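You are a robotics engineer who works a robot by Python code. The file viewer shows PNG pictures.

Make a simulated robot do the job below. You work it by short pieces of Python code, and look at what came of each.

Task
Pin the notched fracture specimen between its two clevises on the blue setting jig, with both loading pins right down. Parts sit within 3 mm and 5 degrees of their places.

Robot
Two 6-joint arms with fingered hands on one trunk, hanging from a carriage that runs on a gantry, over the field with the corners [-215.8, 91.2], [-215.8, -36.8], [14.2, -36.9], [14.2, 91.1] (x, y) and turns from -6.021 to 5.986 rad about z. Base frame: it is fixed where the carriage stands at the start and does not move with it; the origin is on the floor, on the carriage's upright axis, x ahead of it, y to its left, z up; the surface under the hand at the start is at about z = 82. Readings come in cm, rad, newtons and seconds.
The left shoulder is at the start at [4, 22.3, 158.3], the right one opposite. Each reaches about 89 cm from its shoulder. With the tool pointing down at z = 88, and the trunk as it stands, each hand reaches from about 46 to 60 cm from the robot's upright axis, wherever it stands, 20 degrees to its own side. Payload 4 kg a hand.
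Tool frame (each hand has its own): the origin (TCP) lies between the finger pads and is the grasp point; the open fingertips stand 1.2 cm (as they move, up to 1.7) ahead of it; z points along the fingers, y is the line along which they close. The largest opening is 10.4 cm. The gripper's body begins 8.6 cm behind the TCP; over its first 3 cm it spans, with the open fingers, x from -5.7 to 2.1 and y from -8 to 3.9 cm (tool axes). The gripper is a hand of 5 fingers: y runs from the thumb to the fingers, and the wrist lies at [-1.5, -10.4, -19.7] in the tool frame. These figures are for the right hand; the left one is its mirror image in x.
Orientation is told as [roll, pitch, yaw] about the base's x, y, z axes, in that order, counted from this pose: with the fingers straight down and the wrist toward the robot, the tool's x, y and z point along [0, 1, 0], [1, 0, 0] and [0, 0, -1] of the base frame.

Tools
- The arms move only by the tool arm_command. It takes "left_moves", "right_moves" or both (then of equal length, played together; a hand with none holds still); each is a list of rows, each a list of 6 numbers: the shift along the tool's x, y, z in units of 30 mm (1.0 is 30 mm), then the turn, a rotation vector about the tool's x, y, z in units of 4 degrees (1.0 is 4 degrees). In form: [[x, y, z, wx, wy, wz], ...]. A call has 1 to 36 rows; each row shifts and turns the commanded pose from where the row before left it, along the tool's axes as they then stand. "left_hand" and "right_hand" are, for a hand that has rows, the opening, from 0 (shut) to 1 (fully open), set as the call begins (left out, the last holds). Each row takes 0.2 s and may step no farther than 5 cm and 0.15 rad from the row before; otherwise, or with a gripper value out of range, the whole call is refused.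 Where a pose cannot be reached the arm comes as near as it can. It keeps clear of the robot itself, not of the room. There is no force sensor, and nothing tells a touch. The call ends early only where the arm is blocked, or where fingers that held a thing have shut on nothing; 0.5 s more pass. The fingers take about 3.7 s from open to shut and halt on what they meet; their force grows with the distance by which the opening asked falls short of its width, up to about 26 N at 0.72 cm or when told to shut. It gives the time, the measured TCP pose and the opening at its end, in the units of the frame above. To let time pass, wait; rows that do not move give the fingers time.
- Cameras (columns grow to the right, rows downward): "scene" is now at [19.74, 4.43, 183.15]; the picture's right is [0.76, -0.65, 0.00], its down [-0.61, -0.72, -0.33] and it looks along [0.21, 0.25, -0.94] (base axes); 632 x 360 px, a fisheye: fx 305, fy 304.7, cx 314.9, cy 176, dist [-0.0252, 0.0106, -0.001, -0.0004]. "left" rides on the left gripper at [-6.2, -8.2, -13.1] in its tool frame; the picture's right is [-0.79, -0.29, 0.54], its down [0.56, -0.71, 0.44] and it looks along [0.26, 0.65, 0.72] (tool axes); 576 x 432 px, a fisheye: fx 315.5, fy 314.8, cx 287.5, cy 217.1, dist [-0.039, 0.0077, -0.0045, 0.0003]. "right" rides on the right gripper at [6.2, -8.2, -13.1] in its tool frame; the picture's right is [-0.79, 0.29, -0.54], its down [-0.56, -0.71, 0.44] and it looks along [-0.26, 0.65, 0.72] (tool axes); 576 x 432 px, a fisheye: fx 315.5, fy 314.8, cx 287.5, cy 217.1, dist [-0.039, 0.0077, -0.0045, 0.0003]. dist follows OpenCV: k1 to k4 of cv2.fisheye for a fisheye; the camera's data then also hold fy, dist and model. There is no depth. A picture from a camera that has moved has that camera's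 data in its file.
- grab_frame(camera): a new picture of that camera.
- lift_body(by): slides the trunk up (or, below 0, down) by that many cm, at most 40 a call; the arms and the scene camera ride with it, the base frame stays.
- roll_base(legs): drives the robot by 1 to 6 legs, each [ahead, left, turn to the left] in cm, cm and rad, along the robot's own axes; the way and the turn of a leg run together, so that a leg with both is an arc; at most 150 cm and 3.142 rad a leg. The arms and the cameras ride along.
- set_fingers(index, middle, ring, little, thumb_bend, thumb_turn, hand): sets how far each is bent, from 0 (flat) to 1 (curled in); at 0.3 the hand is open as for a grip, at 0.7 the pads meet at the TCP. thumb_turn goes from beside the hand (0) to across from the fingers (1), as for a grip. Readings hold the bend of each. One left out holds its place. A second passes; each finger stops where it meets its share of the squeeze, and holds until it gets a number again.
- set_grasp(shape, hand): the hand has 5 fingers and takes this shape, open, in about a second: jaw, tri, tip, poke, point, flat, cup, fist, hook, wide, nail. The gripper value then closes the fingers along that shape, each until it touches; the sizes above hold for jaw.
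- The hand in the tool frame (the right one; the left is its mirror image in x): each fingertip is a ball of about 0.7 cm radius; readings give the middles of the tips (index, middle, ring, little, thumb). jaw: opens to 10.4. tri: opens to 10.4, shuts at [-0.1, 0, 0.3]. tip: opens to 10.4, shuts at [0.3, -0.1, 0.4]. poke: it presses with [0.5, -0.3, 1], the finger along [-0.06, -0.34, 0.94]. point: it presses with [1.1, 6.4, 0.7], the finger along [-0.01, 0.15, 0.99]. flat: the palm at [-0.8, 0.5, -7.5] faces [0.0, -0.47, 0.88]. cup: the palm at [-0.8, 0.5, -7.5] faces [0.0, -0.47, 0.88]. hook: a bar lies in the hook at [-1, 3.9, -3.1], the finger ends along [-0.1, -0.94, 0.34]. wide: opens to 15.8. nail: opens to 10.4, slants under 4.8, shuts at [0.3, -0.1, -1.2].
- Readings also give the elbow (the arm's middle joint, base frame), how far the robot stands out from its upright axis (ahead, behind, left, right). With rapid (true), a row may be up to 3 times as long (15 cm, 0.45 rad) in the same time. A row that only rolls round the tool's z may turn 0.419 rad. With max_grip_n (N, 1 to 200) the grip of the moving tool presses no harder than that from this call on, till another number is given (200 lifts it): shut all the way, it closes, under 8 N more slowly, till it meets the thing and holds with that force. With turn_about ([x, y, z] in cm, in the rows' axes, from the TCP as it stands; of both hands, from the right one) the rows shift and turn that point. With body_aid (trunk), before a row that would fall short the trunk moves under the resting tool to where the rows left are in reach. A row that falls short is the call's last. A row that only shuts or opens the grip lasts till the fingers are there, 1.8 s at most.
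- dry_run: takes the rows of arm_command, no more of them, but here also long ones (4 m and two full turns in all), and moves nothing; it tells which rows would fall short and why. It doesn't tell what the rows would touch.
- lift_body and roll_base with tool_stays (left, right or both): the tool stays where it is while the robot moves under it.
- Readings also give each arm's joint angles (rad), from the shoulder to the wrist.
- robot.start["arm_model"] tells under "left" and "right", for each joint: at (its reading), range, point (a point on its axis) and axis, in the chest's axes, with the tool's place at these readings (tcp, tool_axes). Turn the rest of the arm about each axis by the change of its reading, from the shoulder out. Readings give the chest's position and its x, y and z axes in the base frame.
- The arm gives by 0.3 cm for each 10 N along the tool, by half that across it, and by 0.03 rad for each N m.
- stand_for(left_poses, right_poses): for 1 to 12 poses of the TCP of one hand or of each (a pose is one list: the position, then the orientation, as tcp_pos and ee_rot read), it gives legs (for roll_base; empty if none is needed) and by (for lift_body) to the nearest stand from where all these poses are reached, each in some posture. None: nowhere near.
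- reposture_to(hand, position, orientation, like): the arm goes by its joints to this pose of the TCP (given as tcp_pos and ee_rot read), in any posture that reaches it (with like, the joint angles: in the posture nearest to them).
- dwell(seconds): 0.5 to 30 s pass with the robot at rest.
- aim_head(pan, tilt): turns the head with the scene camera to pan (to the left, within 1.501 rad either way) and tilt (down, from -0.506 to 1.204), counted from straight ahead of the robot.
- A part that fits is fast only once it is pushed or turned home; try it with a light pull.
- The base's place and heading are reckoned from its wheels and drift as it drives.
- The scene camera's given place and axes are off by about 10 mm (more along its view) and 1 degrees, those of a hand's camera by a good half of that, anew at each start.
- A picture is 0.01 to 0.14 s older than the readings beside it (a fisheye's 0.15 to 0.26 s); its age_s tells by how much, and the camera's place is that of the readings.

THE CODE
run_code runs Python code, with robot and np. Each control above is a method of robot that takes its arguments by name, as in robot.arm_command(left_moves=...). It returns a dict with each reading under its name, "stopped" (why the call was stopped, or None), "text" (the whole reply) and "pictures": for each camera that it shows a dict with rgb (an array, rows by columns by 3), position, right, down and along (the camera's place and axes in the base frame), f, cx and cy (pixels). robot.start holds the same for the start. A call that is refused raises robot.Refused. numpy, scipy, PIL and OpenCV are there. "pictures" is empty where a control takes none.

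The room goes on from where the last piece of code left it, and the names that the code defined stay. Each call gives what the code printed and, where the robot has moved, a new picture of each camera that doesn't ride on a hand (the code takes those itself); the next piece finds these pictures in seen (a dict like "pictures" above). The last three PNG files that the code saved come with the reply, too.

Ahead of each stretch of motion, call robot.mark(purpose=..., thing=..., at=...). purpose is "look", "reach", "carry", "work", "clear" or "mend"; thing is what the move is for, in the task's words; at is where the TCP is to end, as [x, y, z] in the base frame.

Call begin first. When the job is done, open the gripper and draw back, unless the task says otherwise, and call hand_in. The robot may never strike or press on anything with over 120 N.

Request:
begin()

```text
The code runs in /workdir/runs/start0.
time: 0.0
left_tcp_pos: [37.61, 43.41, 113.86]
left_ee_rot: [0.001, -0.001, 0.001]
left_finger_gap: 10.36
left_shape: jaw
left_bend: [0.3, 0.3, 0.3, 0.3, 0.3, 0.98]
left_fingertips: [[-1.08, 5.76, 0.37], [0.95, 5.89, 0.39], [3.17, 5.85, 0.01], [5.46, 5.45, -1.84], [0.04, -5.94, 0.23]]
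left_joint angles: [-0.539, 0.949, 0.0, 2.096, 0.438, -0.806, 0.6]
left_elbow: [-3.58, 50.19, 139.62]
right_tcp_pos: [61.66, 9.08, 102.72]
right_ee_rot: [0.001, 0.0, 0.0]
right_finger_gap: 10.36
right_shape: jaw
right_bend: [0.3, 0.3, 0.3, 0.3, 0.3, 0.98]
right_fingertips: [[1.1, 5.83, 0.27], [-1.1, 5.95, 0.41], [-3.12, 5.97, 0.01], [-5.49, 5.44, -1.85], [0.07, -5.88, 0.21]]
right_joint angles: [0.869, -0.4, 0.0, 0.23, 2.409, 0.602, -2.41]
right_elbow: [30.1, -8.84, 140.12]
trunk travel left (down, up): [-75.6, 4.4]
robot x, y, heading: [0.0, 0.22, 0.001]
stands out: [69.2, 10.7, 58.3, 29.6]
chest position: [-0.02, 0.11, 158.31]
chest axes: [[1.0, 0.0, 0.0], [0.0, 1.0, 0.0], [0.0, 0.0, 1.0]]
head pan, tilt: [0.869, 1.237]
at 0 s; pictures: scene
```

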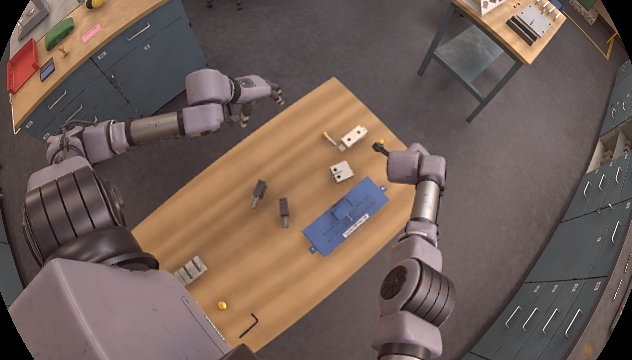

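```python
from PIL import Image
import cv2
print(robot.start.keys())
print(robot.start['arm_model'])
P={}
for c in ['scene','left','right']:
    r=robot.grab_frame(camera=c)
    p=r['pictures'][c]
    P[c]=p
    print(c,{k:v for k,v in p.items() if k!='rgb'})
im=Image.fromarray(P['scene']['rgb']).crop((220,100,440,280)).resize((1320,1080),Image.BICUBIC); im.save('s.png')
Image.fromarray(P['left']['rgb']).resize((1152,864),Image.BICUBIC).save('l.png')
Image.fromarray(P['right']['rgb']).resize((1152,864),Image.BICUBIC).save('r.png')
```

```text
dict_keys(['stopped', 'text', 'time', 'left_tcp_pos', 'left_ee_rot', 'left_finger_gap', 'left_shape', 'left_bend', 'left_fingertips', 'left_joint angles', 'left_elbow', 'right_tcp_pos', 'right_ee_rot', 'right_finger_gap', 'right_shape', 'right_bend', 'right_fingertips', 'right_joint angles', 'right_elbow', 'trunk travel left (down, up)', 'robot x, y, heading', 'stands out', 'chest position', 'chest axes', 'head pan, tilt', 'pictures', 'arm_model'])
{'left': {'at': [-0.53966, 0.94946, 0.0, 2.09597, 0.4372, -0.80634, 0.60004], 'range': [[-1.15192, 2.96706], [-0.40143, 2.56563], [0.0, 0.0], [0.03491, 2.51327], [-2.86234, 2.86234], [-2.00713, 2.00713], [-3.00197, 3.00197]], 'point': [[4.0, 15.23, 0.0], [4.0, 22.3, 0.0], [0.91, 30.69, -5.15], [-3.7, 50.28, -18.74], [5.64, 48.38, -22.75], [27.2, 44.98, -24.7], [30.51, 44.98, -29.09]], 'axis': [[0.0, -1.0, 0.0], [0.8579, 0.0, -0.5139], [0.0, 0.0, 0.0], [-0.4178, -0.5821, -0.6975], [-0.8922, 0.4076, 0.1943], [-0.451, -0.8253, -0.3398], [-0.6019, 0.0001, 0.7986]], 'slides': [False, False, False, False, False, False, False], 'tcp': [37.65, 43.48, -44.42], 'tool_axes': [[0.0, 1.0, -0.0001], [1.0, 0.0, 0.0], [0.0, -0.0001, -1.0]]}, 'right': {'at': [0.86935, -0.39881, 0.0, 0.23021, 2.40908, 0.60196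, -2.41047], 'range': [[-1.15192, 2.96706], [-0.40143, 2.56563], [0.0, 0.0], [0.03491, 2.51327], [-2.86234, 2.86234], [-2.00713, 2.00713], [-3.00197, 3.00197]], 'point': [[4.0, -15.24, 0.0], [4.0, -22.3, 0.0], [11.27, -18.29, -6.14], [30.18, -8.94, -18.15], [36.99, -4.93, -24.81], [51.14, 7.67, -35.83], [54.45, 7.67, -40.22]], 'axis': [[0.0, -1.0, 0.0], [-0.6454, 0.0, -0.7639], [0.0, 0.0, 0.0], [0.2966, -0.9215, -0.2506], [0.8326, 0.3781, -0.4047], [-0.5333, 0.7444, -0.4018], [0.6017, 0.0, -0.7987]], 'slides': [False, False, False, False, False, False, False], 'tcp': [61.58, 9.17, -55.55], 'tool_axes': [[0.0001, 1.0, 0.0], [1.0, -0.0001, -0.0002], [-0.0002, 0.0, -1.0]]}}
scene {'position': array([ 19.74,   4.43, 183.15]), 'right': array([ 0.7641, -0.6451,  0.    ]), 'down': array([-0.6096, -0.7221, -0.3272]), 'along': array([ 0.2111,  0.25  , -0.945 ]), 'f': 305.0, 'cx': 314.9, 'cy': 176.0, 'fy': 304.7, 'dist': array([-0.0252,  0.0106, -0.001 , -0.0004]), 'model': 'fisheye', 'age_s': 0.161}
left {'position': array([ 29.43,  37.28, 126.98]), 'right': array([-0.2893, -0.7893, -0.5416]), 'down': array([-0.7056,  0.5582, -0.4366]), 'along': array([ 0.6469,  0.2558, -0.7184]), 'f': 315.5, 'cx': 287.5, 'cy': 217.1, 'fy': 314.8, 'dist': array([-0.039 ,  0.0077, -0.0045,  0.0003]), 'model': 'fisheye', 'age_s': 0.173}
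right {'position': array([ 53.34,  15.43, 115.87]), 'right': array([ 0.2876, -0.789 ,  0.543 ]), 'down': array([-0.7055, -0.558 , -0.437 ]), 'along': array([ 0.6478, -0.2574, -0.717 ]), 'f': 315.5, 'cx': 287.5, 'cy': 217.1, 'fy': 314.8, 'dist': array([-0.039 ,  0.0077, -0.0045,  0.0003]), 'model': 'fisheye', 'age_s': 0.194}
at 0 s; pictures: s.png, l.png, r.png
```

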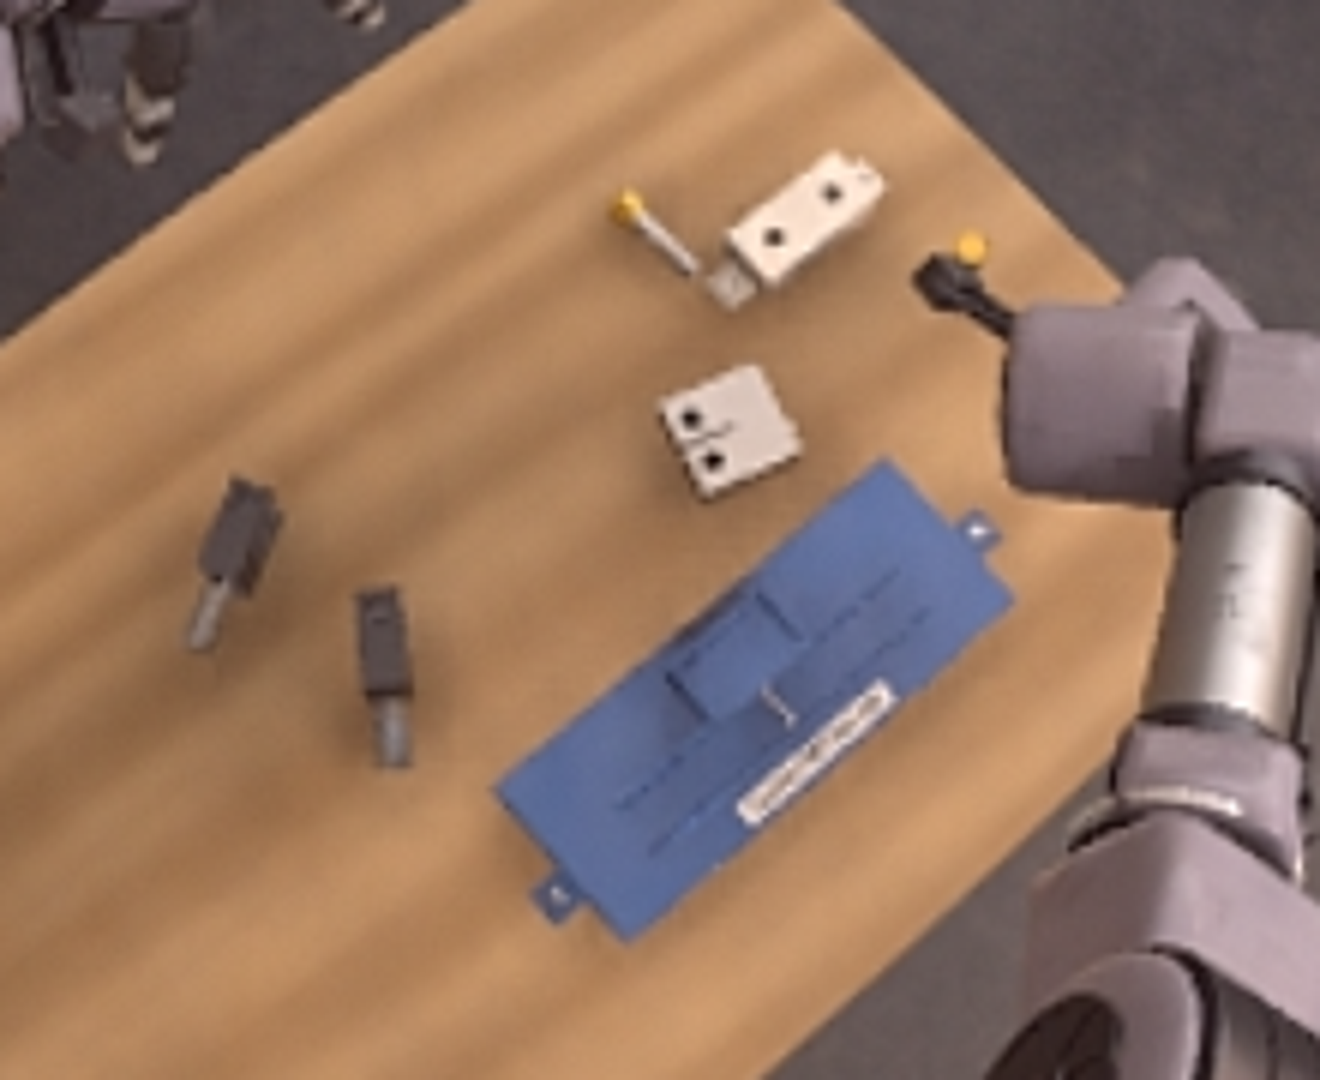

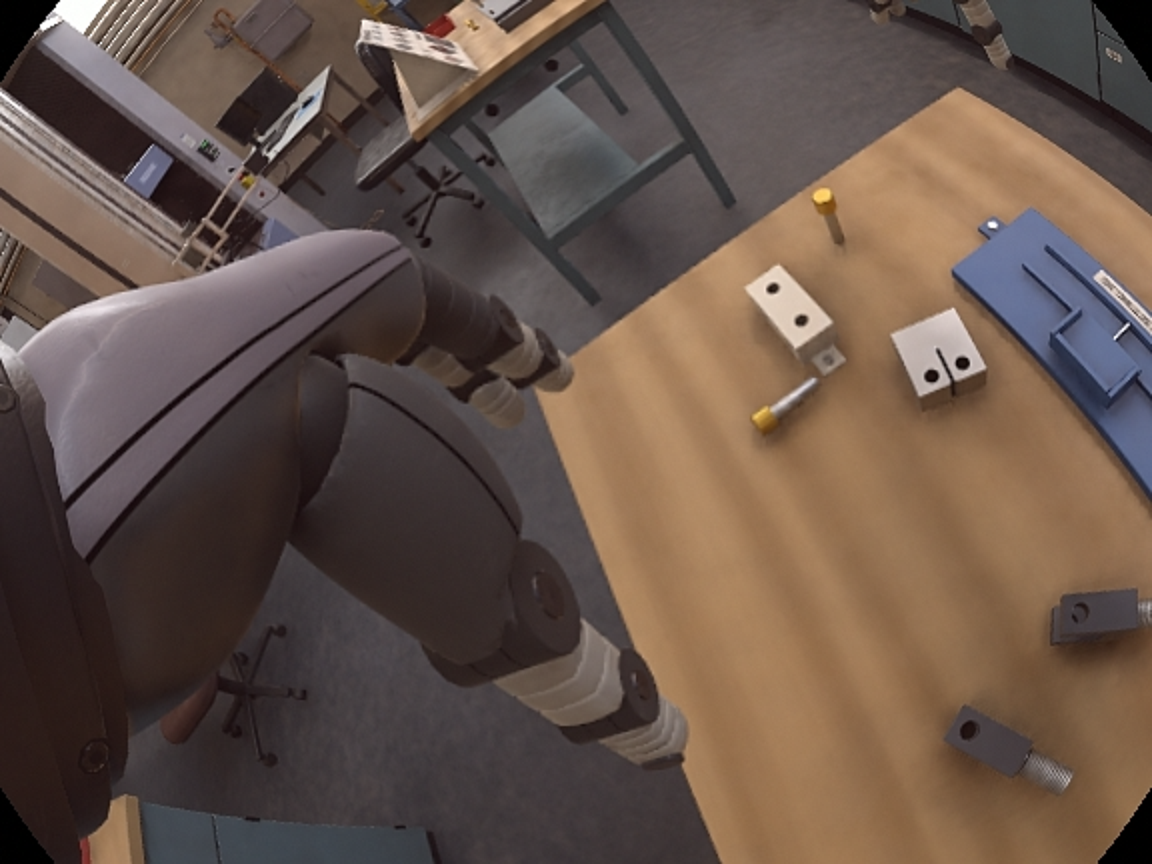

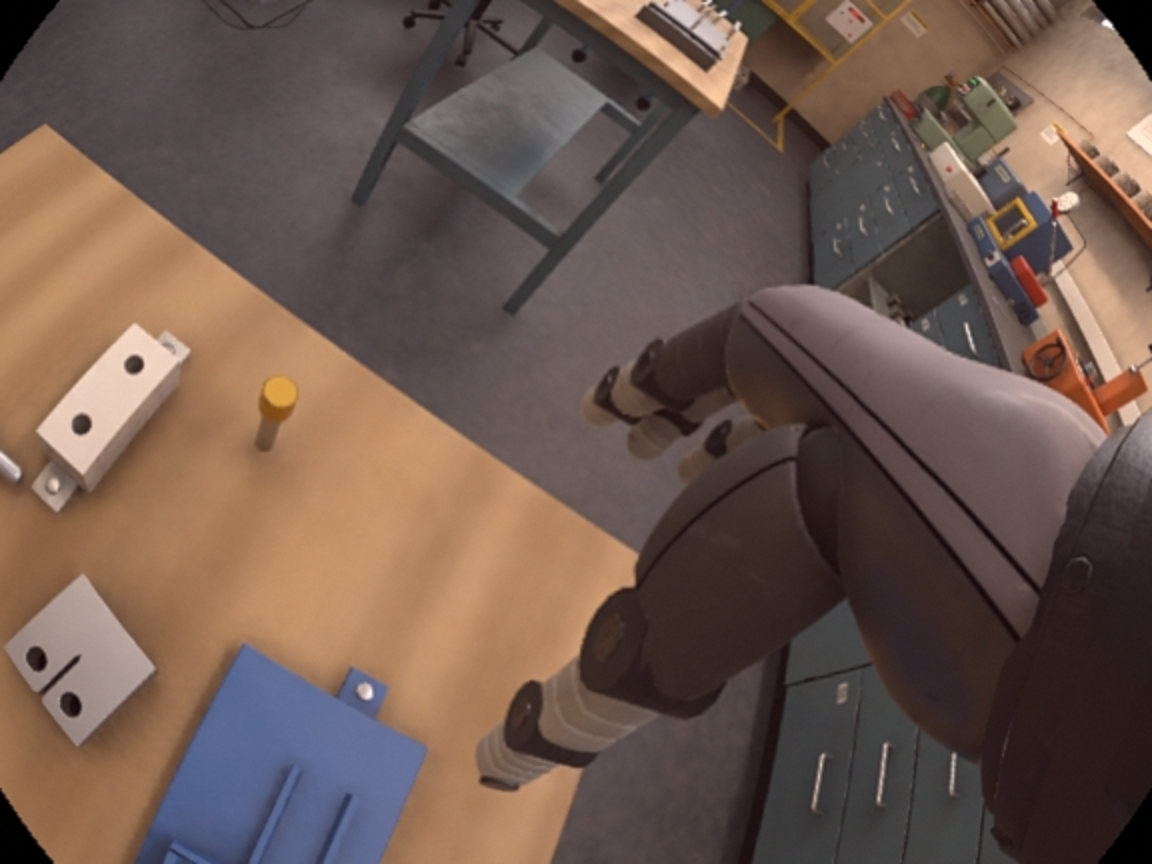

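```python
from scipy.spatial.transform import Rotation as Rot
from PIL import ImageDraw
def proj(p,X):
    X=np.asarray(X,float); d=X-p['position']
    x=d@p['right']; y=d@p['down']; z=d@p['along']
    r=np.hypot(x,y); th=np.arctan2(r,z); k=p['dist']
    td=th*(1+k[0]*th**2+k[1]*th**4+k[2]*th**6+k[3]*th**8)
    s=td/np.maximum(r,1e-9)
    return np.stack([p['f']*x*s+p['cx'],p['fy']*y*s+p['cy']],-1)
def ray(p,uv):
    a=(uv[0]-p['cx'])/p['f']; b=(uv[1]-p['cy'])/p['fy']; td=np.hypot(a,b); th=td; k=p['dist']
    for i in range(20): th=td/(1+k[0]*th**2+k[1]*th**4+k[2]*th**6+k[3]*th**8)
    s=np.sin(th)/max(td,1e-9)
    d=a*s*p['right']+b*s*p['down']+np.cos(th)*p['along']
    return d/np.linalg.norm(d)
def onz(p,uv,z):
    d=ray(p,uv); return p['position']+d*(z-p['position'][2])/d[2]
def tri(obs):
    A=np.zeros((3,3));b=np.zeros(3)
    for p,uv in obs:
        d=ray(p,uv);M=np.eye(3)-np.outer(d,d);A+=M;b+=M@p['position']
    X=np.linalg.solve(A,b)
    return X,[np.round(proj(p,X)-uv,1) for p,uv in obs]
def ortho(p,x0,x1,y0,y1,z,s=20,grid=5):
    # x to the right, y up
    xs=x0+(np.arange(int((x1-x0)*s))+.5)/s; ys=y1-(np.arange(int((y1-y0)*s))+.5)/s
    X,Y=np.meshgrid(xs,ys); uv=proj(p,np.stack([X,Y,np.full_like(X,z)],-1)).astype(np.float32)
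    im=Image.fromarray(cv2.remap(p['rgb'],uv[...,0],uv[...,1],cv2.INTER_CUBIC))
    if grid:
        d=ImageDraw.Draw(im,'RGBA')
        for x in np.arange(np.ceil(x0/grid)*grid,x1,grid):
            d.line([((x-x0)*s,0),((x-x0)*s,im.size[1])],fill=(0,255,0,70)); d.text(((x-x0)*s+2,2),'%g'%x,fill=(255,255,255))
        for y in np.arange(np.ceil(y0/grid)*grid,y1,grid):
            d.line([(0,(y1-y)*s),(im.size[0],(y1-y)*s)],fill=(0,255,0,70)); d.text((2,(y1-y)*s+2),'%g'%y,fill=(255,255,255))
    return im
def grab(c,n=1):
    ps=[robot.grab_frame(camera=c)['pictures'][c] for i in range(n)]
    p=dict(ps[-1]); p['rgb']=np.clip(np.mean([q['rgb'].astype(float) for q in ps],0)+.5,0,255).astype(np.uint8); return p
def crop(p,u0,v0,u1,v1,s=6,grid=10,pts=None,gain=1):
    a=p['rgb']
    if gain!=1: a=np.clip(255*(a/255.)**(1/gain),0,255).astype(np.uint8)
    im=Image.fromarray(a).crop((u0,v0,u1,v1)).resize(((u1-u0)*s,(v1-v0)*s),Image.BICUBIC)
    d=ImageDraw.Draw(im,'RGBA')
    if grid:
        for u in range(-(-u0//grid)*grid,u1,grid):
            x=(u-u0+.5)*s; d.line([(x,0),(x,im.size[1])],fill=(0,255,0,50)); d.text((x+2,2),str(u),fill=(255,255,255))
        for v in range(-(-v0//grid)*grid,v1,grid):
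            y=(v-v0+.5)*s; d.line([(0,y),(im.size[0],y)],fill=(0,255,0,50)); d.text((2,y+2),str(v),fill=(255,255,255))
    if pts is not None:
        for q in pts:
            x=(q[0]-u0+.5)*s;y=(q[1]-v0+.5)*s; d.ellipse([x-2,y-2,x+2,y+2],fill=(255,0,0,255))
    return im
a=robot.grab_frame(camera='scene'); print(a['time'] if 'time' in a else a.keys(), np.abs(a['pictures']['scene']['rgb'].astype(float)-P['scene']['rgb']).mean())
P0={c:grab(c,6) for c in P}
ortho(P0['scene'],15,85,-5,50,82,18).save('s.png')
ortho(P0['left'],15,85,-5,50,82,18).save('l.png')
ortho(P0['right'],15,85,-5,50,82,18).save('r.png')
```

```text
dict_keys(['stopped', 'text', 'taken', 'pictures']) 0.8245839193624004
at 0 s; pictures: s.png, l.png, r.png
```

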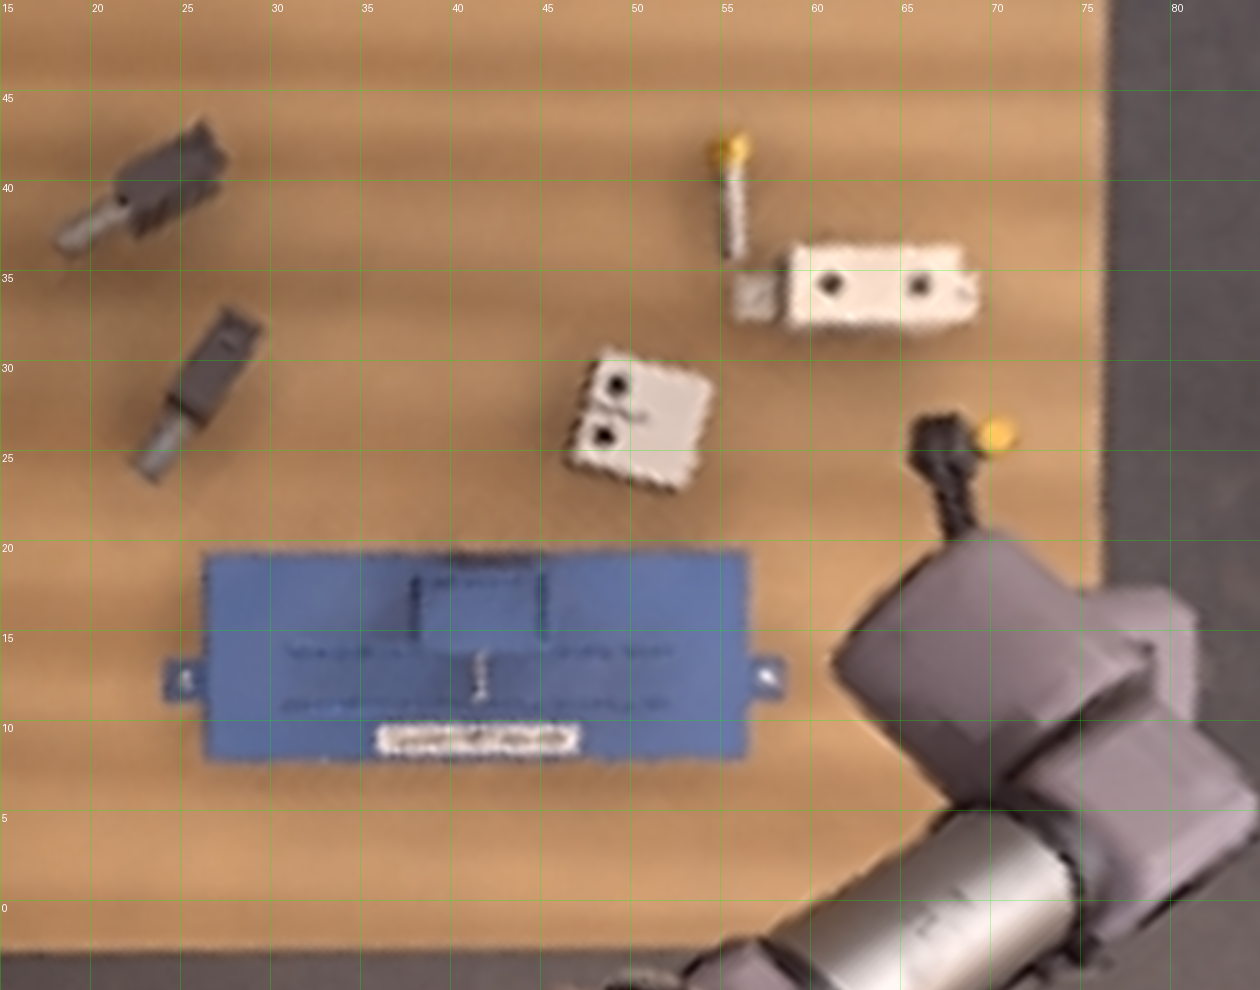

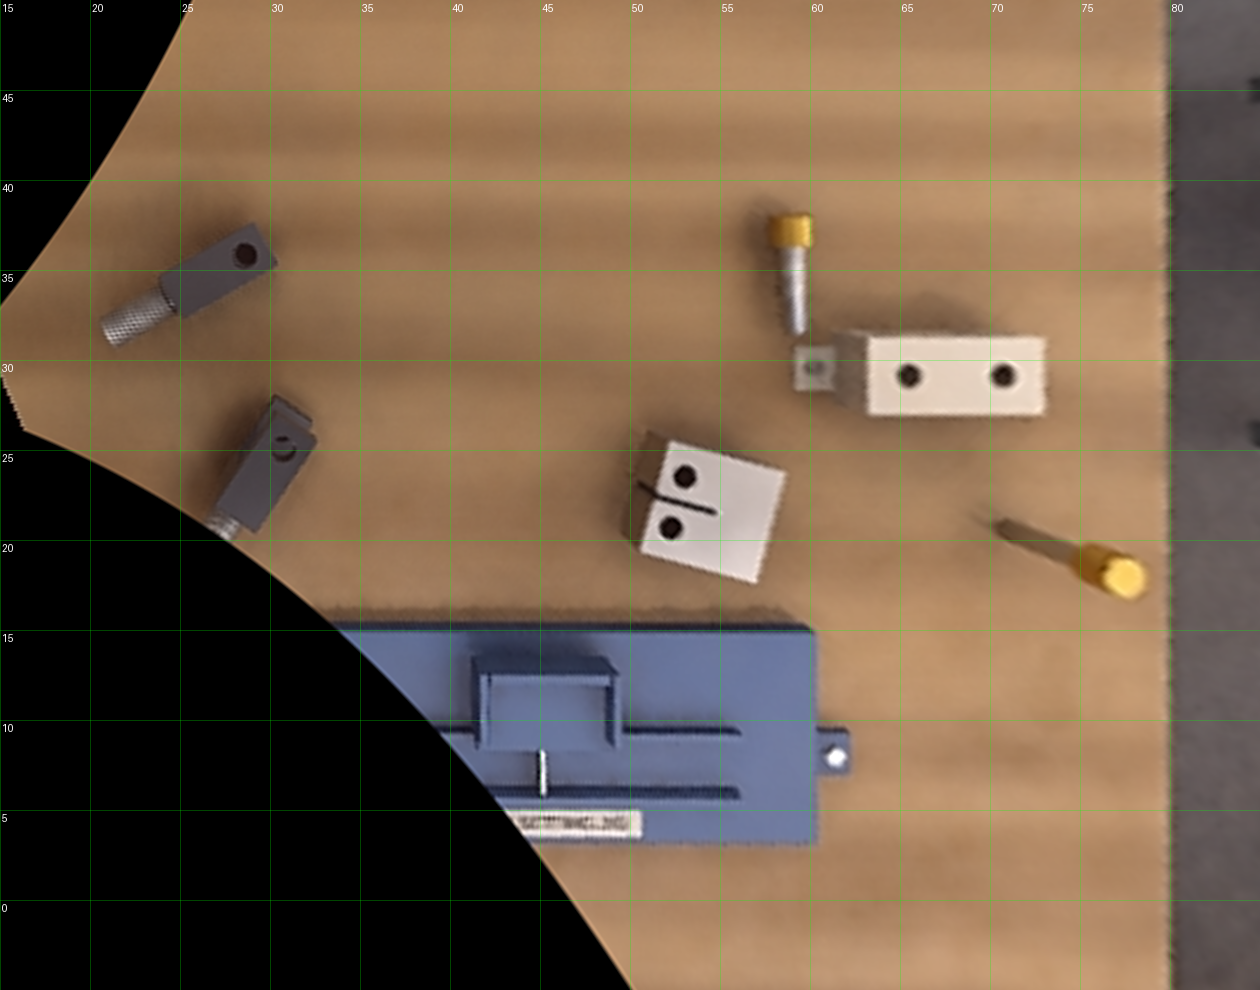

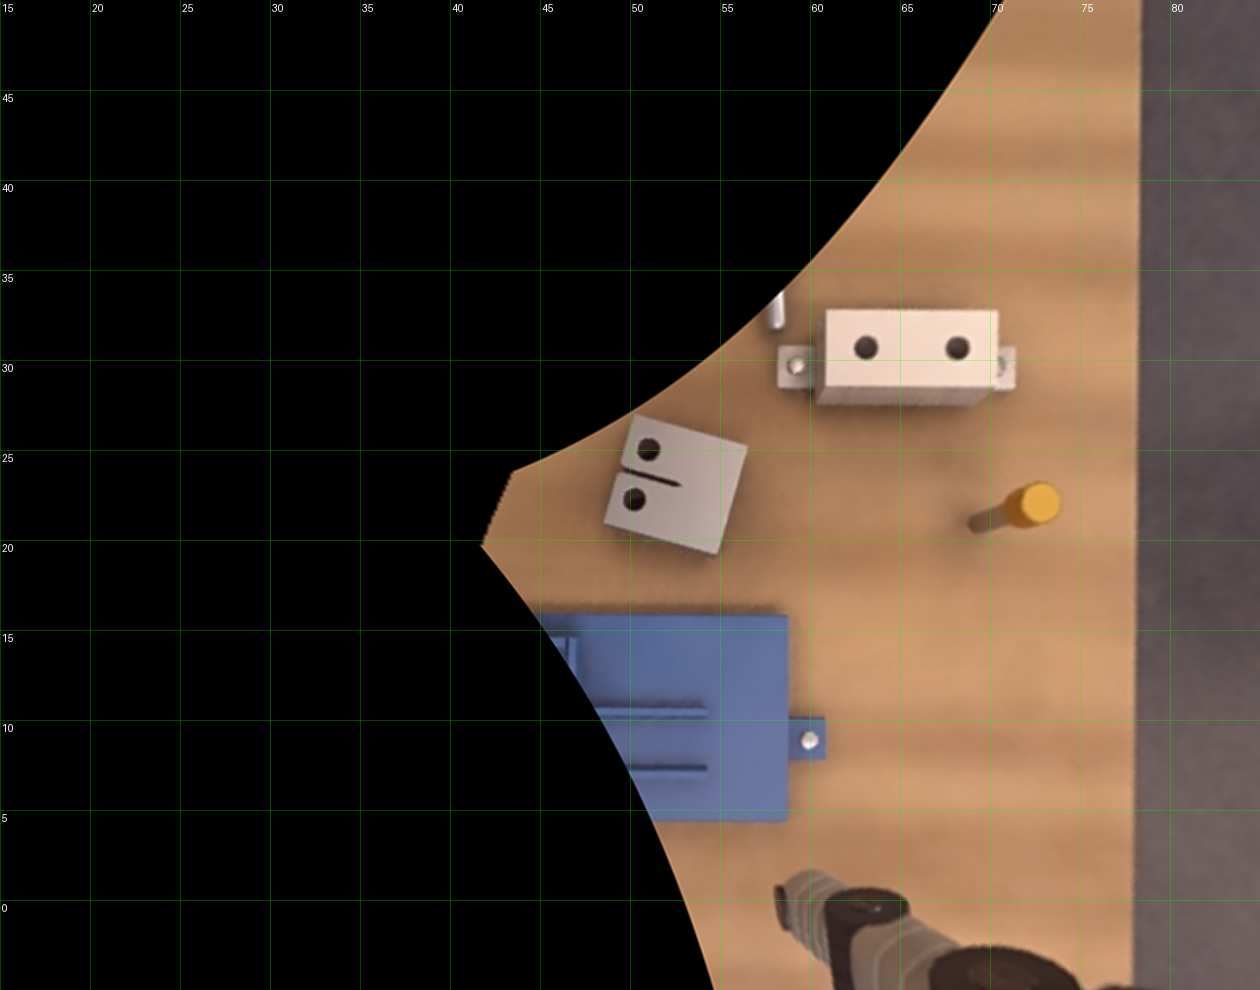

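```python
crop(P0['left'],460,90,576,260,6,gain=1.3).save('a.png')
crop(P0['left'],460,280,576,410,8,gain=1.6).save('b.png')
crop(P0['left'],360,80,500,230,7,gain=1.2).save('c.png')
```

```text
at 0 s; pictures: a.png, b.png, c.png
```

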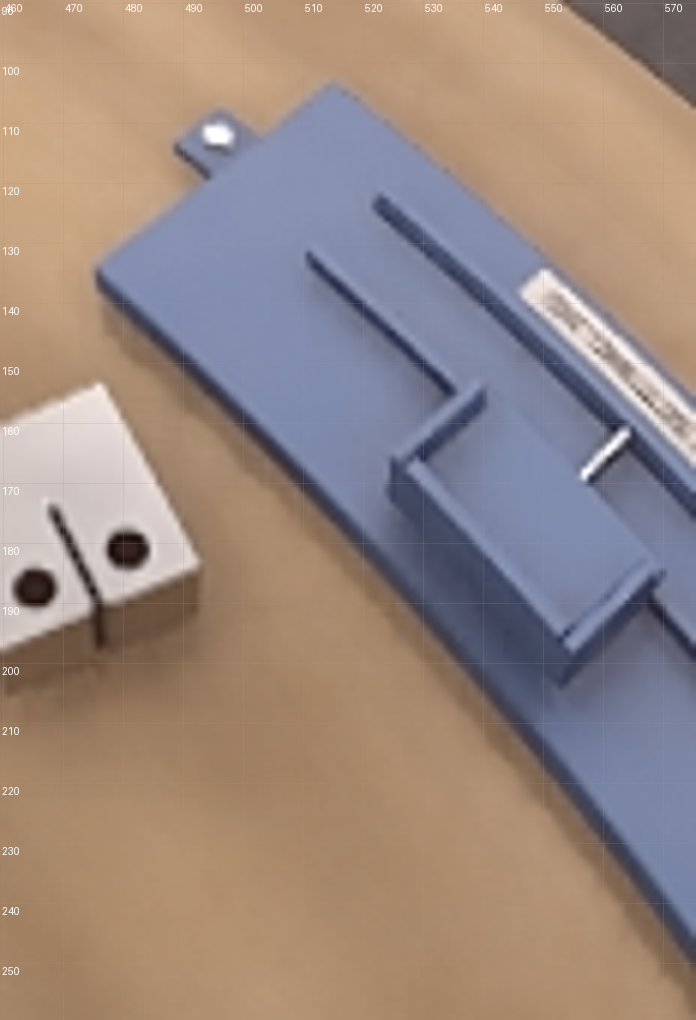

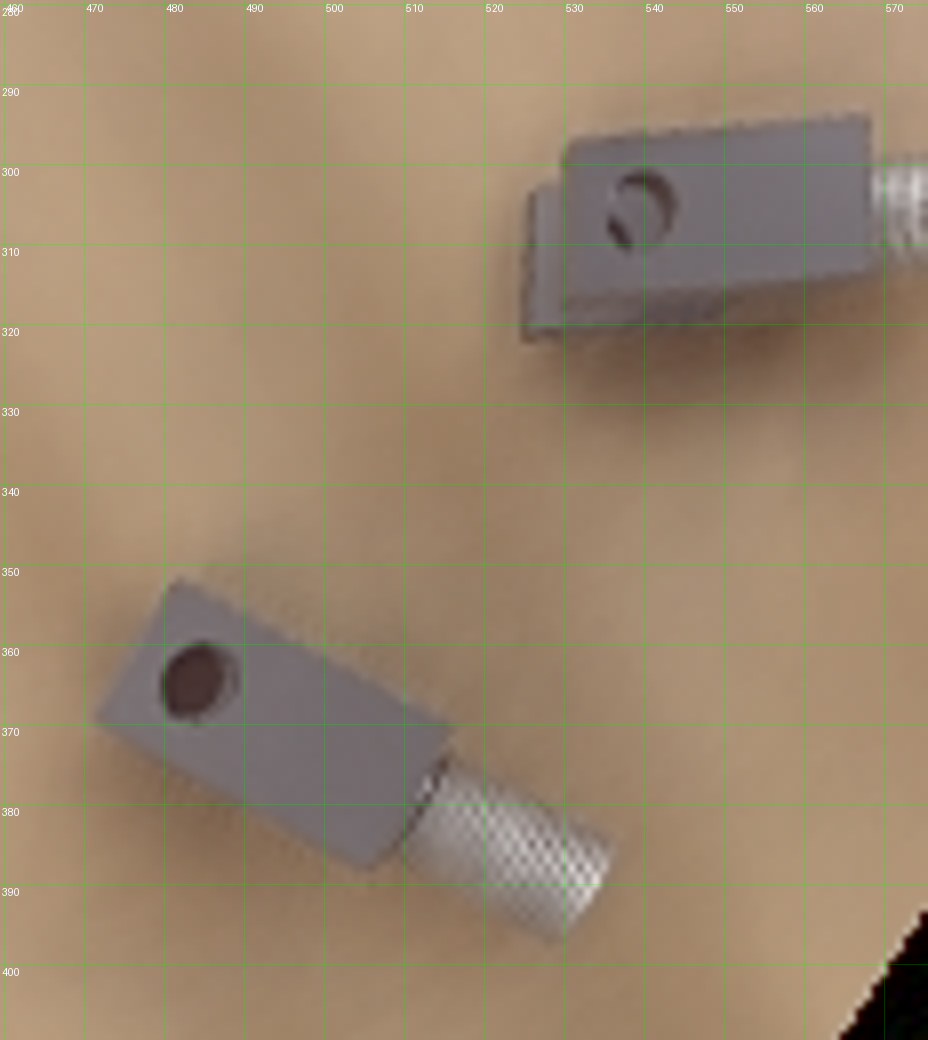

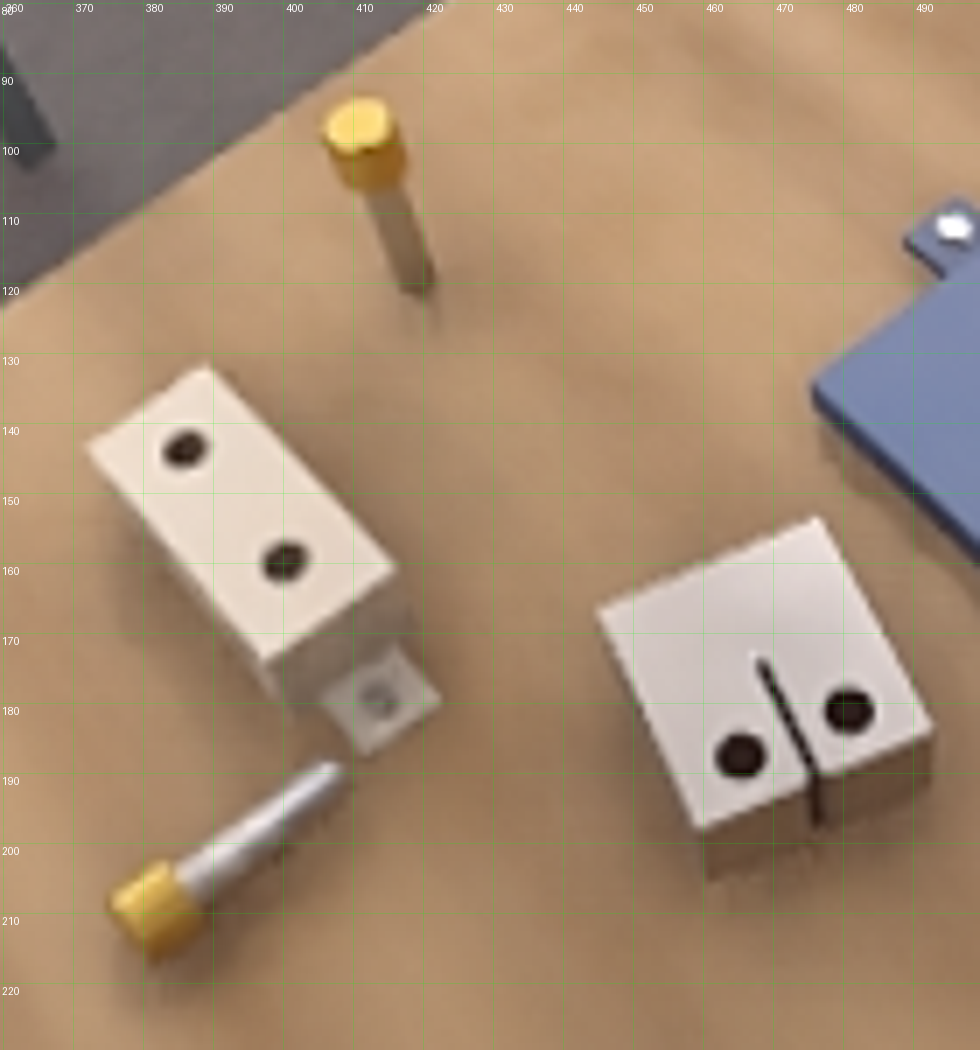

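```python
AM=robot.start['arm_model']
R0=np.array([[0,1,0],[1,0,0],[0,0,-1.]]).T
def Rof(e): return Rot.from_euler('xyz',e).as_matrix()@R0
def eof(R): return Rot.from_matrix(R@R0.T).as_euler('xyz')
def Rz(a): return Rot.from_euler('z',a).as_matrix()
def rv(v): return Rot.from_rotvec(v).as_matrix()
def rod(a,t):
    K=np.array([[0,-a[2],a[1]],[a[2],0,-a[0]],[-a[1],a[0],0]]); return np.eye(3)+np.sin(t)*K+(1-np.cos(t))*K@K
AMn={h:dict(at=np.array(AM[h]['at']),pt=np.array(AM[h]['point']),ax=np.array([np.array(a)/max(np.linalg.norm(a),1e-9) for a in AM[h]['axis']]),tcp=np.array(AM[h]['tcp']),R=np.array(AM[h]['tool_axes']).T,rng=np.array(AM[h]['range'])) for h in AM}
JI=[0,1,3,4,5,6]
def fk(h,q):
    m=AMn[h];R=np.eye(3);t=np.zeros(3);pts=[];axs=[]
    for i in JI:
        pts.append(R@m['pt'][i]+t);axs.append(R@m['ax'][i])
        Ri=rod(m['ax'][i],q[i]-m['at'][i]); t=t+R@(m['pt'][i]-Ri@m['pt'][i]); R=R@Ri
    return R@m['tcp']+t,R@m['R'],np.array(pts),np.array(axs)
def ik(h,p,R,q0,it=40):
    q=np.array(q0,float)
    for k in range(it):
        pp,RR,pts,axs=fk(h,q)
        e=np.r_[(p-pp)/30,Rot.from_matrix(R@RR.T).as_rotvec()]
        if np.linalg.norm(e)<1e-4: break
        J=np.r_[np.cross(axs,pp-pts).T/30,axs.T]
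        dq=J.T@np.linalg.solve(J@J.T+1e-4*np.eye(6),e)
        n=np.abs(dq).max()
        if n>0.4:dq*=0.4/n
        q[JI]+=dq
    return q,np.linalg.norm(e)
def marg(h,q):
    r=AMn[h]['rng'][JI]; return np.minimum(q[JI]-r[:,0],r[:,1]-q[JI])
def tochest(st,p,R):
    Rb=Rz(st[2]); return Rb.T@(np.array(p)-[st[0],st[1],st[3]]),Rb.T@R
for h in AM:
    print(h,fk(h,np.zeros(7))[2].round(1),fk(h,np.zeros(7))[3].round(2), fk(h,np.zeros(7))[0].round(1))
crop(P0['right'],0,150,170,270,7).save('a.png')
crop(P0['right'],0,275,230,432,6).save('b.png')
crop(P0['scene'],295,115,400,265,8).save('c.png')
```

```text
left [[  4.   15.2   0. ]
 [  4.   22.3   0. ]
 [  7.   22.3 -34.4]
 [  4.   22.3 -44.3]
 [  4.   28.6 -65.3]
 [  4.   28.6 -70.8]] [[ 0. -1.  0.]
 [ 1.  0. -0.]
 [ 0. -1.  0.]
 [ 0.  0.  1.]
 [ 0. -1.  0.]
 [-0. -0.  1.]] [  0.5  27.1 -87.3]
right [[  4.  -15.2   0. ]
 [  4.  -22.3   0. ]
 [  7.  -22.3 -34.4]
 [  4.  -22.3 -44.3]
 [  4.  -28.6 -65.3]
 [  4.  -28.6 -70.8]] [[ 0. -1.  0.]
 [-1.  0.  0.]
 [-0. -1.  0.]
 [-0.  0. -1.]
 [ 0. -1. -0.]
 [-0.  0. -1.]] [  0.5 -27.1 -87.3]
at 0 s; pictures: a.png, b.png, c.png
```

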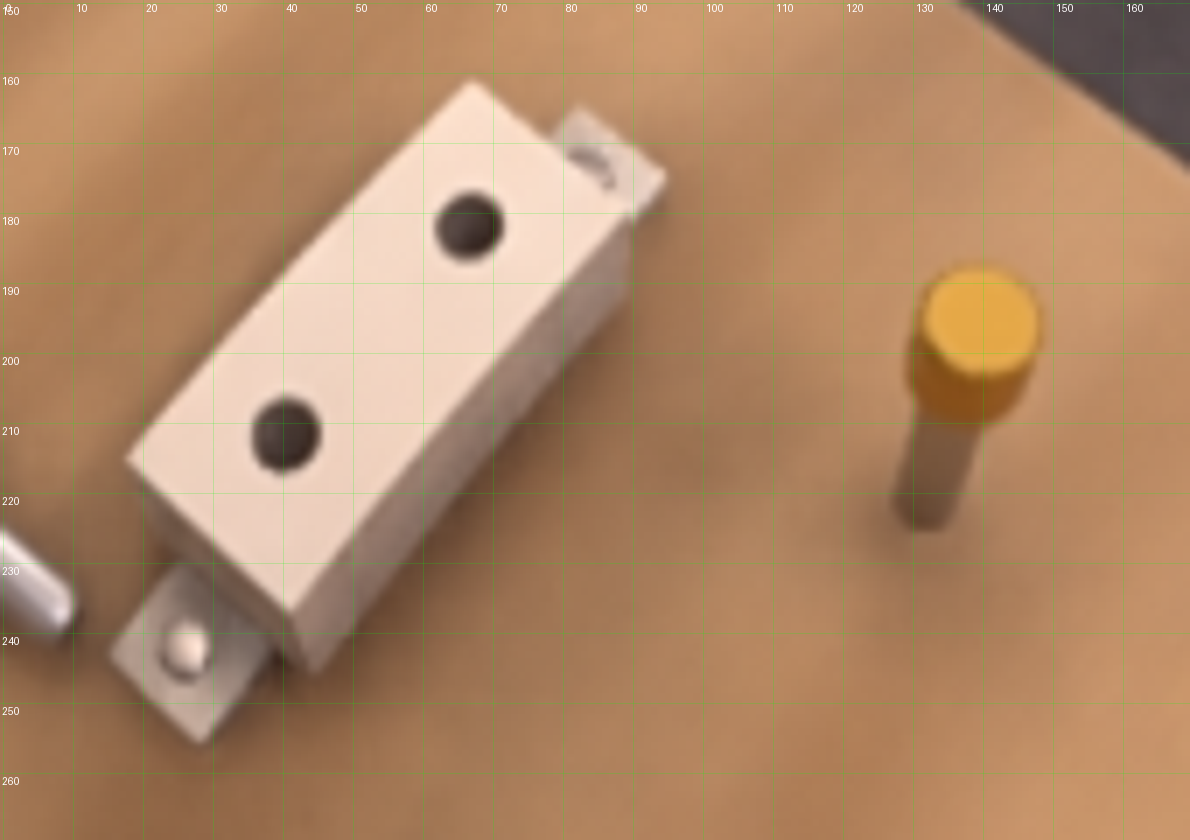

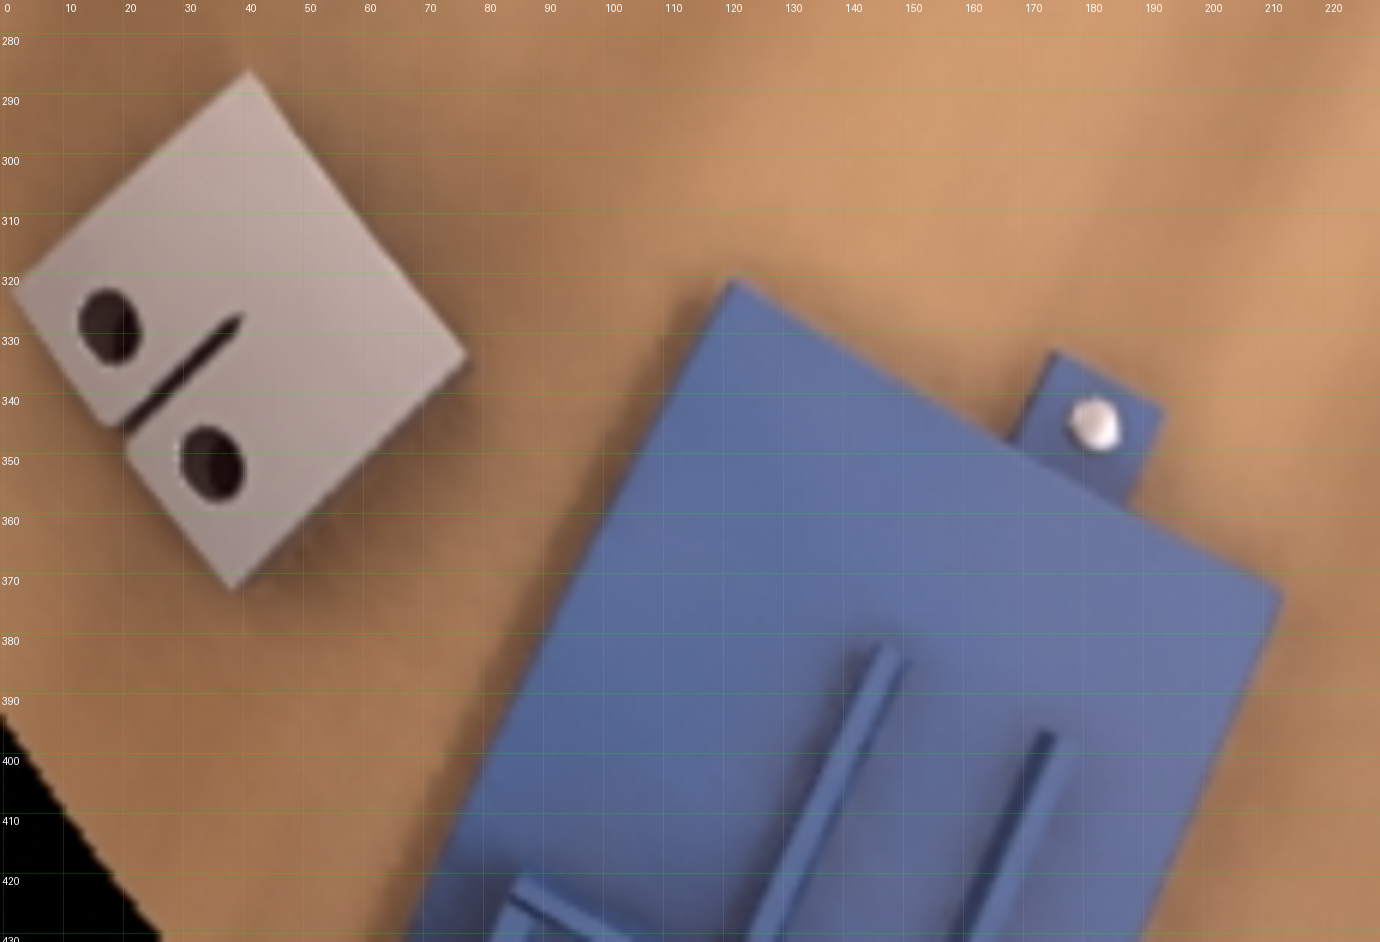

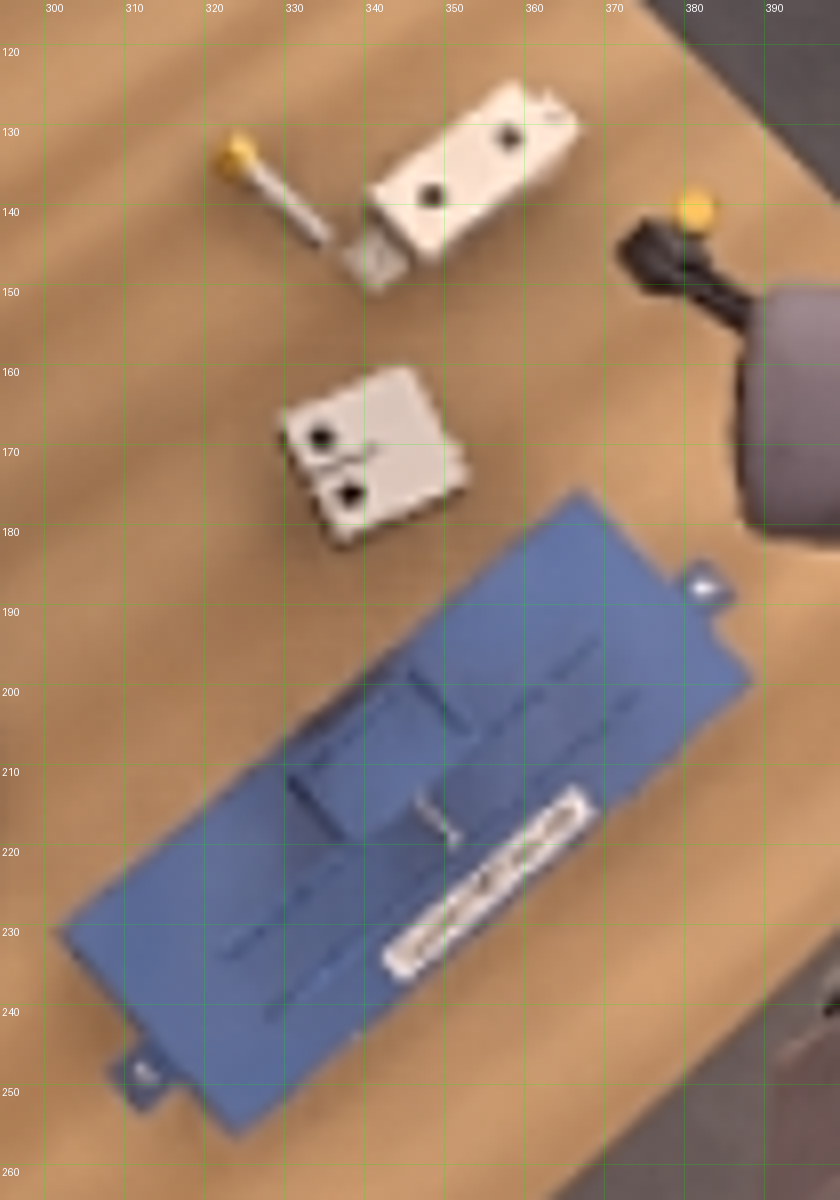

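```python
from scipy.optimize import least_squares
PR={}  # name:(prior,sigma)
def par(**k):
    for n,(v,s) in k.items(): PR[n]=(v,s); V.setdefault(n,v)
V={}
for c,(sp,sr) in dict(scene=(1.2,0.02),left=(0.6,0.01),right=(0.6,0.01)).items():
    for i in range(3): par(**{f'{c}_t{i}':(0,sp),f'{c}_r{i}':(0,sr)})
par(zt=(82,0.5),jx=(44,5),jy=(9,5),ja=(0,.1),jL=(15,2),jyp=(7,2),jym=(4.5,2),jh=(1,.3),js=(16,2),
    bx=(65,5),by=(30,5),ba=(0,.1),bL=(4.5,1),bW=(2,1),bh=(3,1),
    sx=(51,5),sy=(23,5),sa=(-.28,.2),sB=(5,.5),sF=(1.25,.3),sW=(3,.3),sh=(2,1),sd=(1.375,.2),
    p1x=(69,5),p1y=(21,5),pL=(7,1))
def T2(x,y,a,l,z): c,s=np.cos(a),np.sin(a); return np.array([x+c*l[0]-s*l[1],y+s*l[0]+c*l[1],z])
PT={}
def J(v,x,y,z): return T2(v['jx'],v['jy'],v['ja'],(x,y),v['zt']+z)
for nx,sx in (('p',1),('m',-1)):
    PT['bh'+nx]=lambda v,sx=sx:T2(v['bx'],v['by'],v['ba'],(sx*v['bd'],0),v['zt']+v['bh'])
    PT['js'+nx]=lambda v,sx=sx:J(v,sx*v['js'],0,v['jsh'])
    PT['sh'+nx]=lambda v,sx=sx:T2(v['sx'],v['sy'],v['sa'],(0,sx*v['sd']),v['zt']+v['sh'])
    for t,k in (('',1),('0',0)):
        PT['sB'+nx+t]=lambda v,sx=sx,k=k:T2(v['sx'],v['sy'],v['sa'],(v['sB'],sx*v['sW']),v['zt']+k*v['sh'])
        PT['sF'+nx+t]=lambda v,sx=sx,k=k:T2(v['sx'],v['sy'],v['sa'],(-v['sF'],sx*v['sW']),v['zt']+k*v['sh'])
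        for ny,sy in (('p',1),('m',-1)):
            PT['b'+nx+ny+t]=lambda v,sx=sx,sy=sy,k=k:T2(v['bx'],v['by'],v['ba'],(sx*v['bL'],sy*v['bW']),v['zt']+k*v['bh'])
            PT['j'+nx+ny+t]=lambda v,sx=sx,sy=sy,k=k:J(v,sx*v['jL'],v['jyp'] if sy>0 else -v['jym'],k*v['jh'])
par(bd=(2.4,.5),jsh=(.6,.3))
PT['p1t']=lambda v:np.array([v['p1x'],v['p1y'],v['zt']+v['pL']])
PT['p1b']=lambda v:np.array([v['p1x'],v['p1y'],v['zt']])
VIEW={}; OBS=[]; EOBS=[]
def addview(n,p,cam,stand=None,sp=0.05,sr=0.0012):
    VIEW[n]=(p,cam,stand)
    for i in range(3): par(**{f'{n}_t{i}':(0,sp),f'{n}_r{i}':(0,sr)})
def corr(p,cam,v=None,n=None,stand=None):
    v=v or V
    Rc=np.array([p['right'],p['down'],p['along']]).T
    U,_,Wt=np.linalg.svd(Rc);Rc=U@Wt
    t=np.array([v[f'{cam}_t{i}']+(v[f'{n}_t{i}'] if n else 0) for i in range(3)]); r=np.array([v[f'{cam}_r{i}']+(v[f'{n}_r{i}'] if n else 0) for i in range(3)])
    pos=p['position']+Rc@t; R=Rc@rv(r)
    if stand:
        Rs=Rz(v[stand+'_a']); c=np.array([45,15,0.]); pos=Rs@(pos-c)+c+[v[stand+'_x'],v[stand+'_y'],0]; R=Rs@R
    q=dict(p); q.update(position=pos,right=R[:,0],down=R[:,1],along=R[:,2]); return q
def cv_(n,v=None): p,cam,st=VIEW[n]; return corr(p,cam,v,n,st)
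def addobs(n,org,s,sig=0.4,**k):
    for nm,xy in k.items(): OBS.append((n,nm,np.array([org[0]+xy[0]/s-.5,org[1]+xy[1]/s-.5]),xy[2] if len(xy)>2 else sig))
def solve(free=None,views=None,verbose=True):
    names=[n for n in PR if (free is None or free(n))]
    obs=[o for o in OBS if views is None or o[0] in views]; eobs=[o for o in EOBS if views is None or o[0] in views]
    vs=sorted(set(o[0] for o in obs+eobs))
    by={n:[o for o in obs if o[0]==n] for n in vs}; eby={n:[o for o in eobs if o[0]==n] for n in vs}
    mu=np.array([PR[n][0] for n in names]); sg=np.array([PR[n][1] for n in names])
    def f(x):
        v=dict(V); v.update(zip(names,mu+x*sg)); out=[]; cache={}
        def pt(nm):
            if nm not in cache: cache[nm]=PT[nm](v)
            return cache[nm]
        for n in vs:
            c=cv_(n,v)
            if by[n]:
                out.append(((proj(c,np.array([pt(o[1]) for o in by[n]]))-np.array([o[2] for o in by[n]]))/np.array([o[3] for o in by[n]])[:,None]).ravel())
            if eby[n]:
                Rc=np.array([c['right'],c['down'],c['along']])
                for o in eby[n]:
                    a=Rc@(pt(o[1])-c['position']);b=Rc@(pt(o[2])-c['position'])
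                    nn=np.array([a[1]*b[2]-a[2]*b[1],a[2]*b[0]-a[0]*b[2],a[0]*b[1]-a[1]*b[0]]); nn/=np.linalg.norm(nn)
                    out.append(o[3]@nn*c['f']/o[4])
        r=np.concatenate(out); r=np.sign(r)*np.sqrt(2*4*(np.sqrt(1+r*r/4)-1))
        return np.r_[r,x]
    s=least_squares(f,(np.array([V[n] for n in names])-mu)/sg,method='lm',xtol=1e-5,ftol=1e-5)
    V.update(zip(names,mu+s.x*sg)); sd=np.sqrt(np.diag(np.linalg.inv(s.jac.T@s.jac)))*sg
    global SD; SD=dict(zip(names,sd))
    if verbose:
        print('cost',2*s.cost,len(s.fun)-len(names))
        for o in obs:
            e=proj(cv_(o[0]),PT[o[1]](V))-o[2]
            if np.abs(e).max()>2.5*o[3]: print('big',o[0],o[1],e.round(1))
def show(f=lambda n:True):
    print('; '.join(f"{n}={V[n]:.3f}±{SD.get(n,0):.3f}" for n in PR if f(n) and n.split('_')[0] not in VIEW))
for c in P0: addview(c[0].upper()+'0',P0[c],c)
addobs('R0',(0,150),7,bpp=(472,78),bpm=(632,214,.8),bmm=(291,611),bmp=(124,459),bmm0=(315,676,.7),bhp=(469.5,227,.25),bhm=(286,435,.25),p1t=(982,320),p1b=(922,513,1))
addobs('R0',(0,275),6,sBp=(249,69),sBm=(469,354),sFm=(232,591),sFp=(10,292),shp=(110,326,.25),shm=(212,463,.25),jpp=(733,278),jpm=(1285,594),jsp=(1096,423))
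addobs('L0',(360,80),7,bpp=(84,447),bpm=(206,363),bmm=(397,569),bmp=(265,661),bhp=(185,449,.25),bhm=(285,561,.25),p1t=(358,123),p1b=(418,285,1),sBp=(595,611),sBm=(817,516),sFm=(935,729),sFp=(697,830),sFp0=(708,882,.7),sFm0=(932,785,.7),shp=(741,756,.25),shm=(849,710,.25))
addobs('L0',(460,90),6,jpp=(95,268),jpm=(335,80),jsp=(217,134))
addobs('S0',(295,115),8,bhp=(509,137,.25),bhm=(432,196,.25),p1t=(695,208),shp=(321,437,.25),shm=(351,493,.25),jpp=(580,487),jpm=(755,682),jmm=(238,1138,.6),jmp=(57,928,.6),jsp=(704,587),jsm=(146,1073))
solve();show()
```

```text
cost 17.29392932406349 96
scene_t0=0.933±0.939; scene_r0=-0.010±0.009; scene_t1=0.042±0.906; scene_r1=0.031±0.009; scene_t2=0.519±0.881; scene_r2=-0.004±0.007; left_t0=0.083±0.454; left_r0=-0.005±0.006; left_t1=0.323±0.447; left_r1=0.003±0.006; left_t2=0.136±0.410; left_r2=0.007±0.006; right_t0=0.379±0.437; right_r0=0.003±0.007; right_t1=-0.260±0.431; right_r1=0.000±0.007; right_t2=-0.512±0.380; right_r2=-0.003±0.006; zt=81.807±0.427; jx=43.930±0.473; jy=8.818±0.487; ja=-0.002±0.007; jL=14.872±0.166; jyp=6.950±0.094; jym=4.507±0.085; jh=0.938±0.149; js=16.163±0.180; bx=64.971±0.541; by=29.820±0.480; ba=-0.002±0.008; bL=4.519±0.056; bW=2.009±0.031; bh=2.698±0.118; sx=50.768±0.472; sy=23.193±0.453; sa=-0.267±0.008; sB=5.009±0.061; sF=1.274±0.035; sW=3.007±0.035; sh=2.347±0.120; sd=1.385±0.020; p1x=69.627±0.570; p1y=20.987±0.480; pL=6.492±0.151; bd=2.405±0.032; jsh=0.664±0.173
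at 0 s; pictures: none, as the robot has not moved
```

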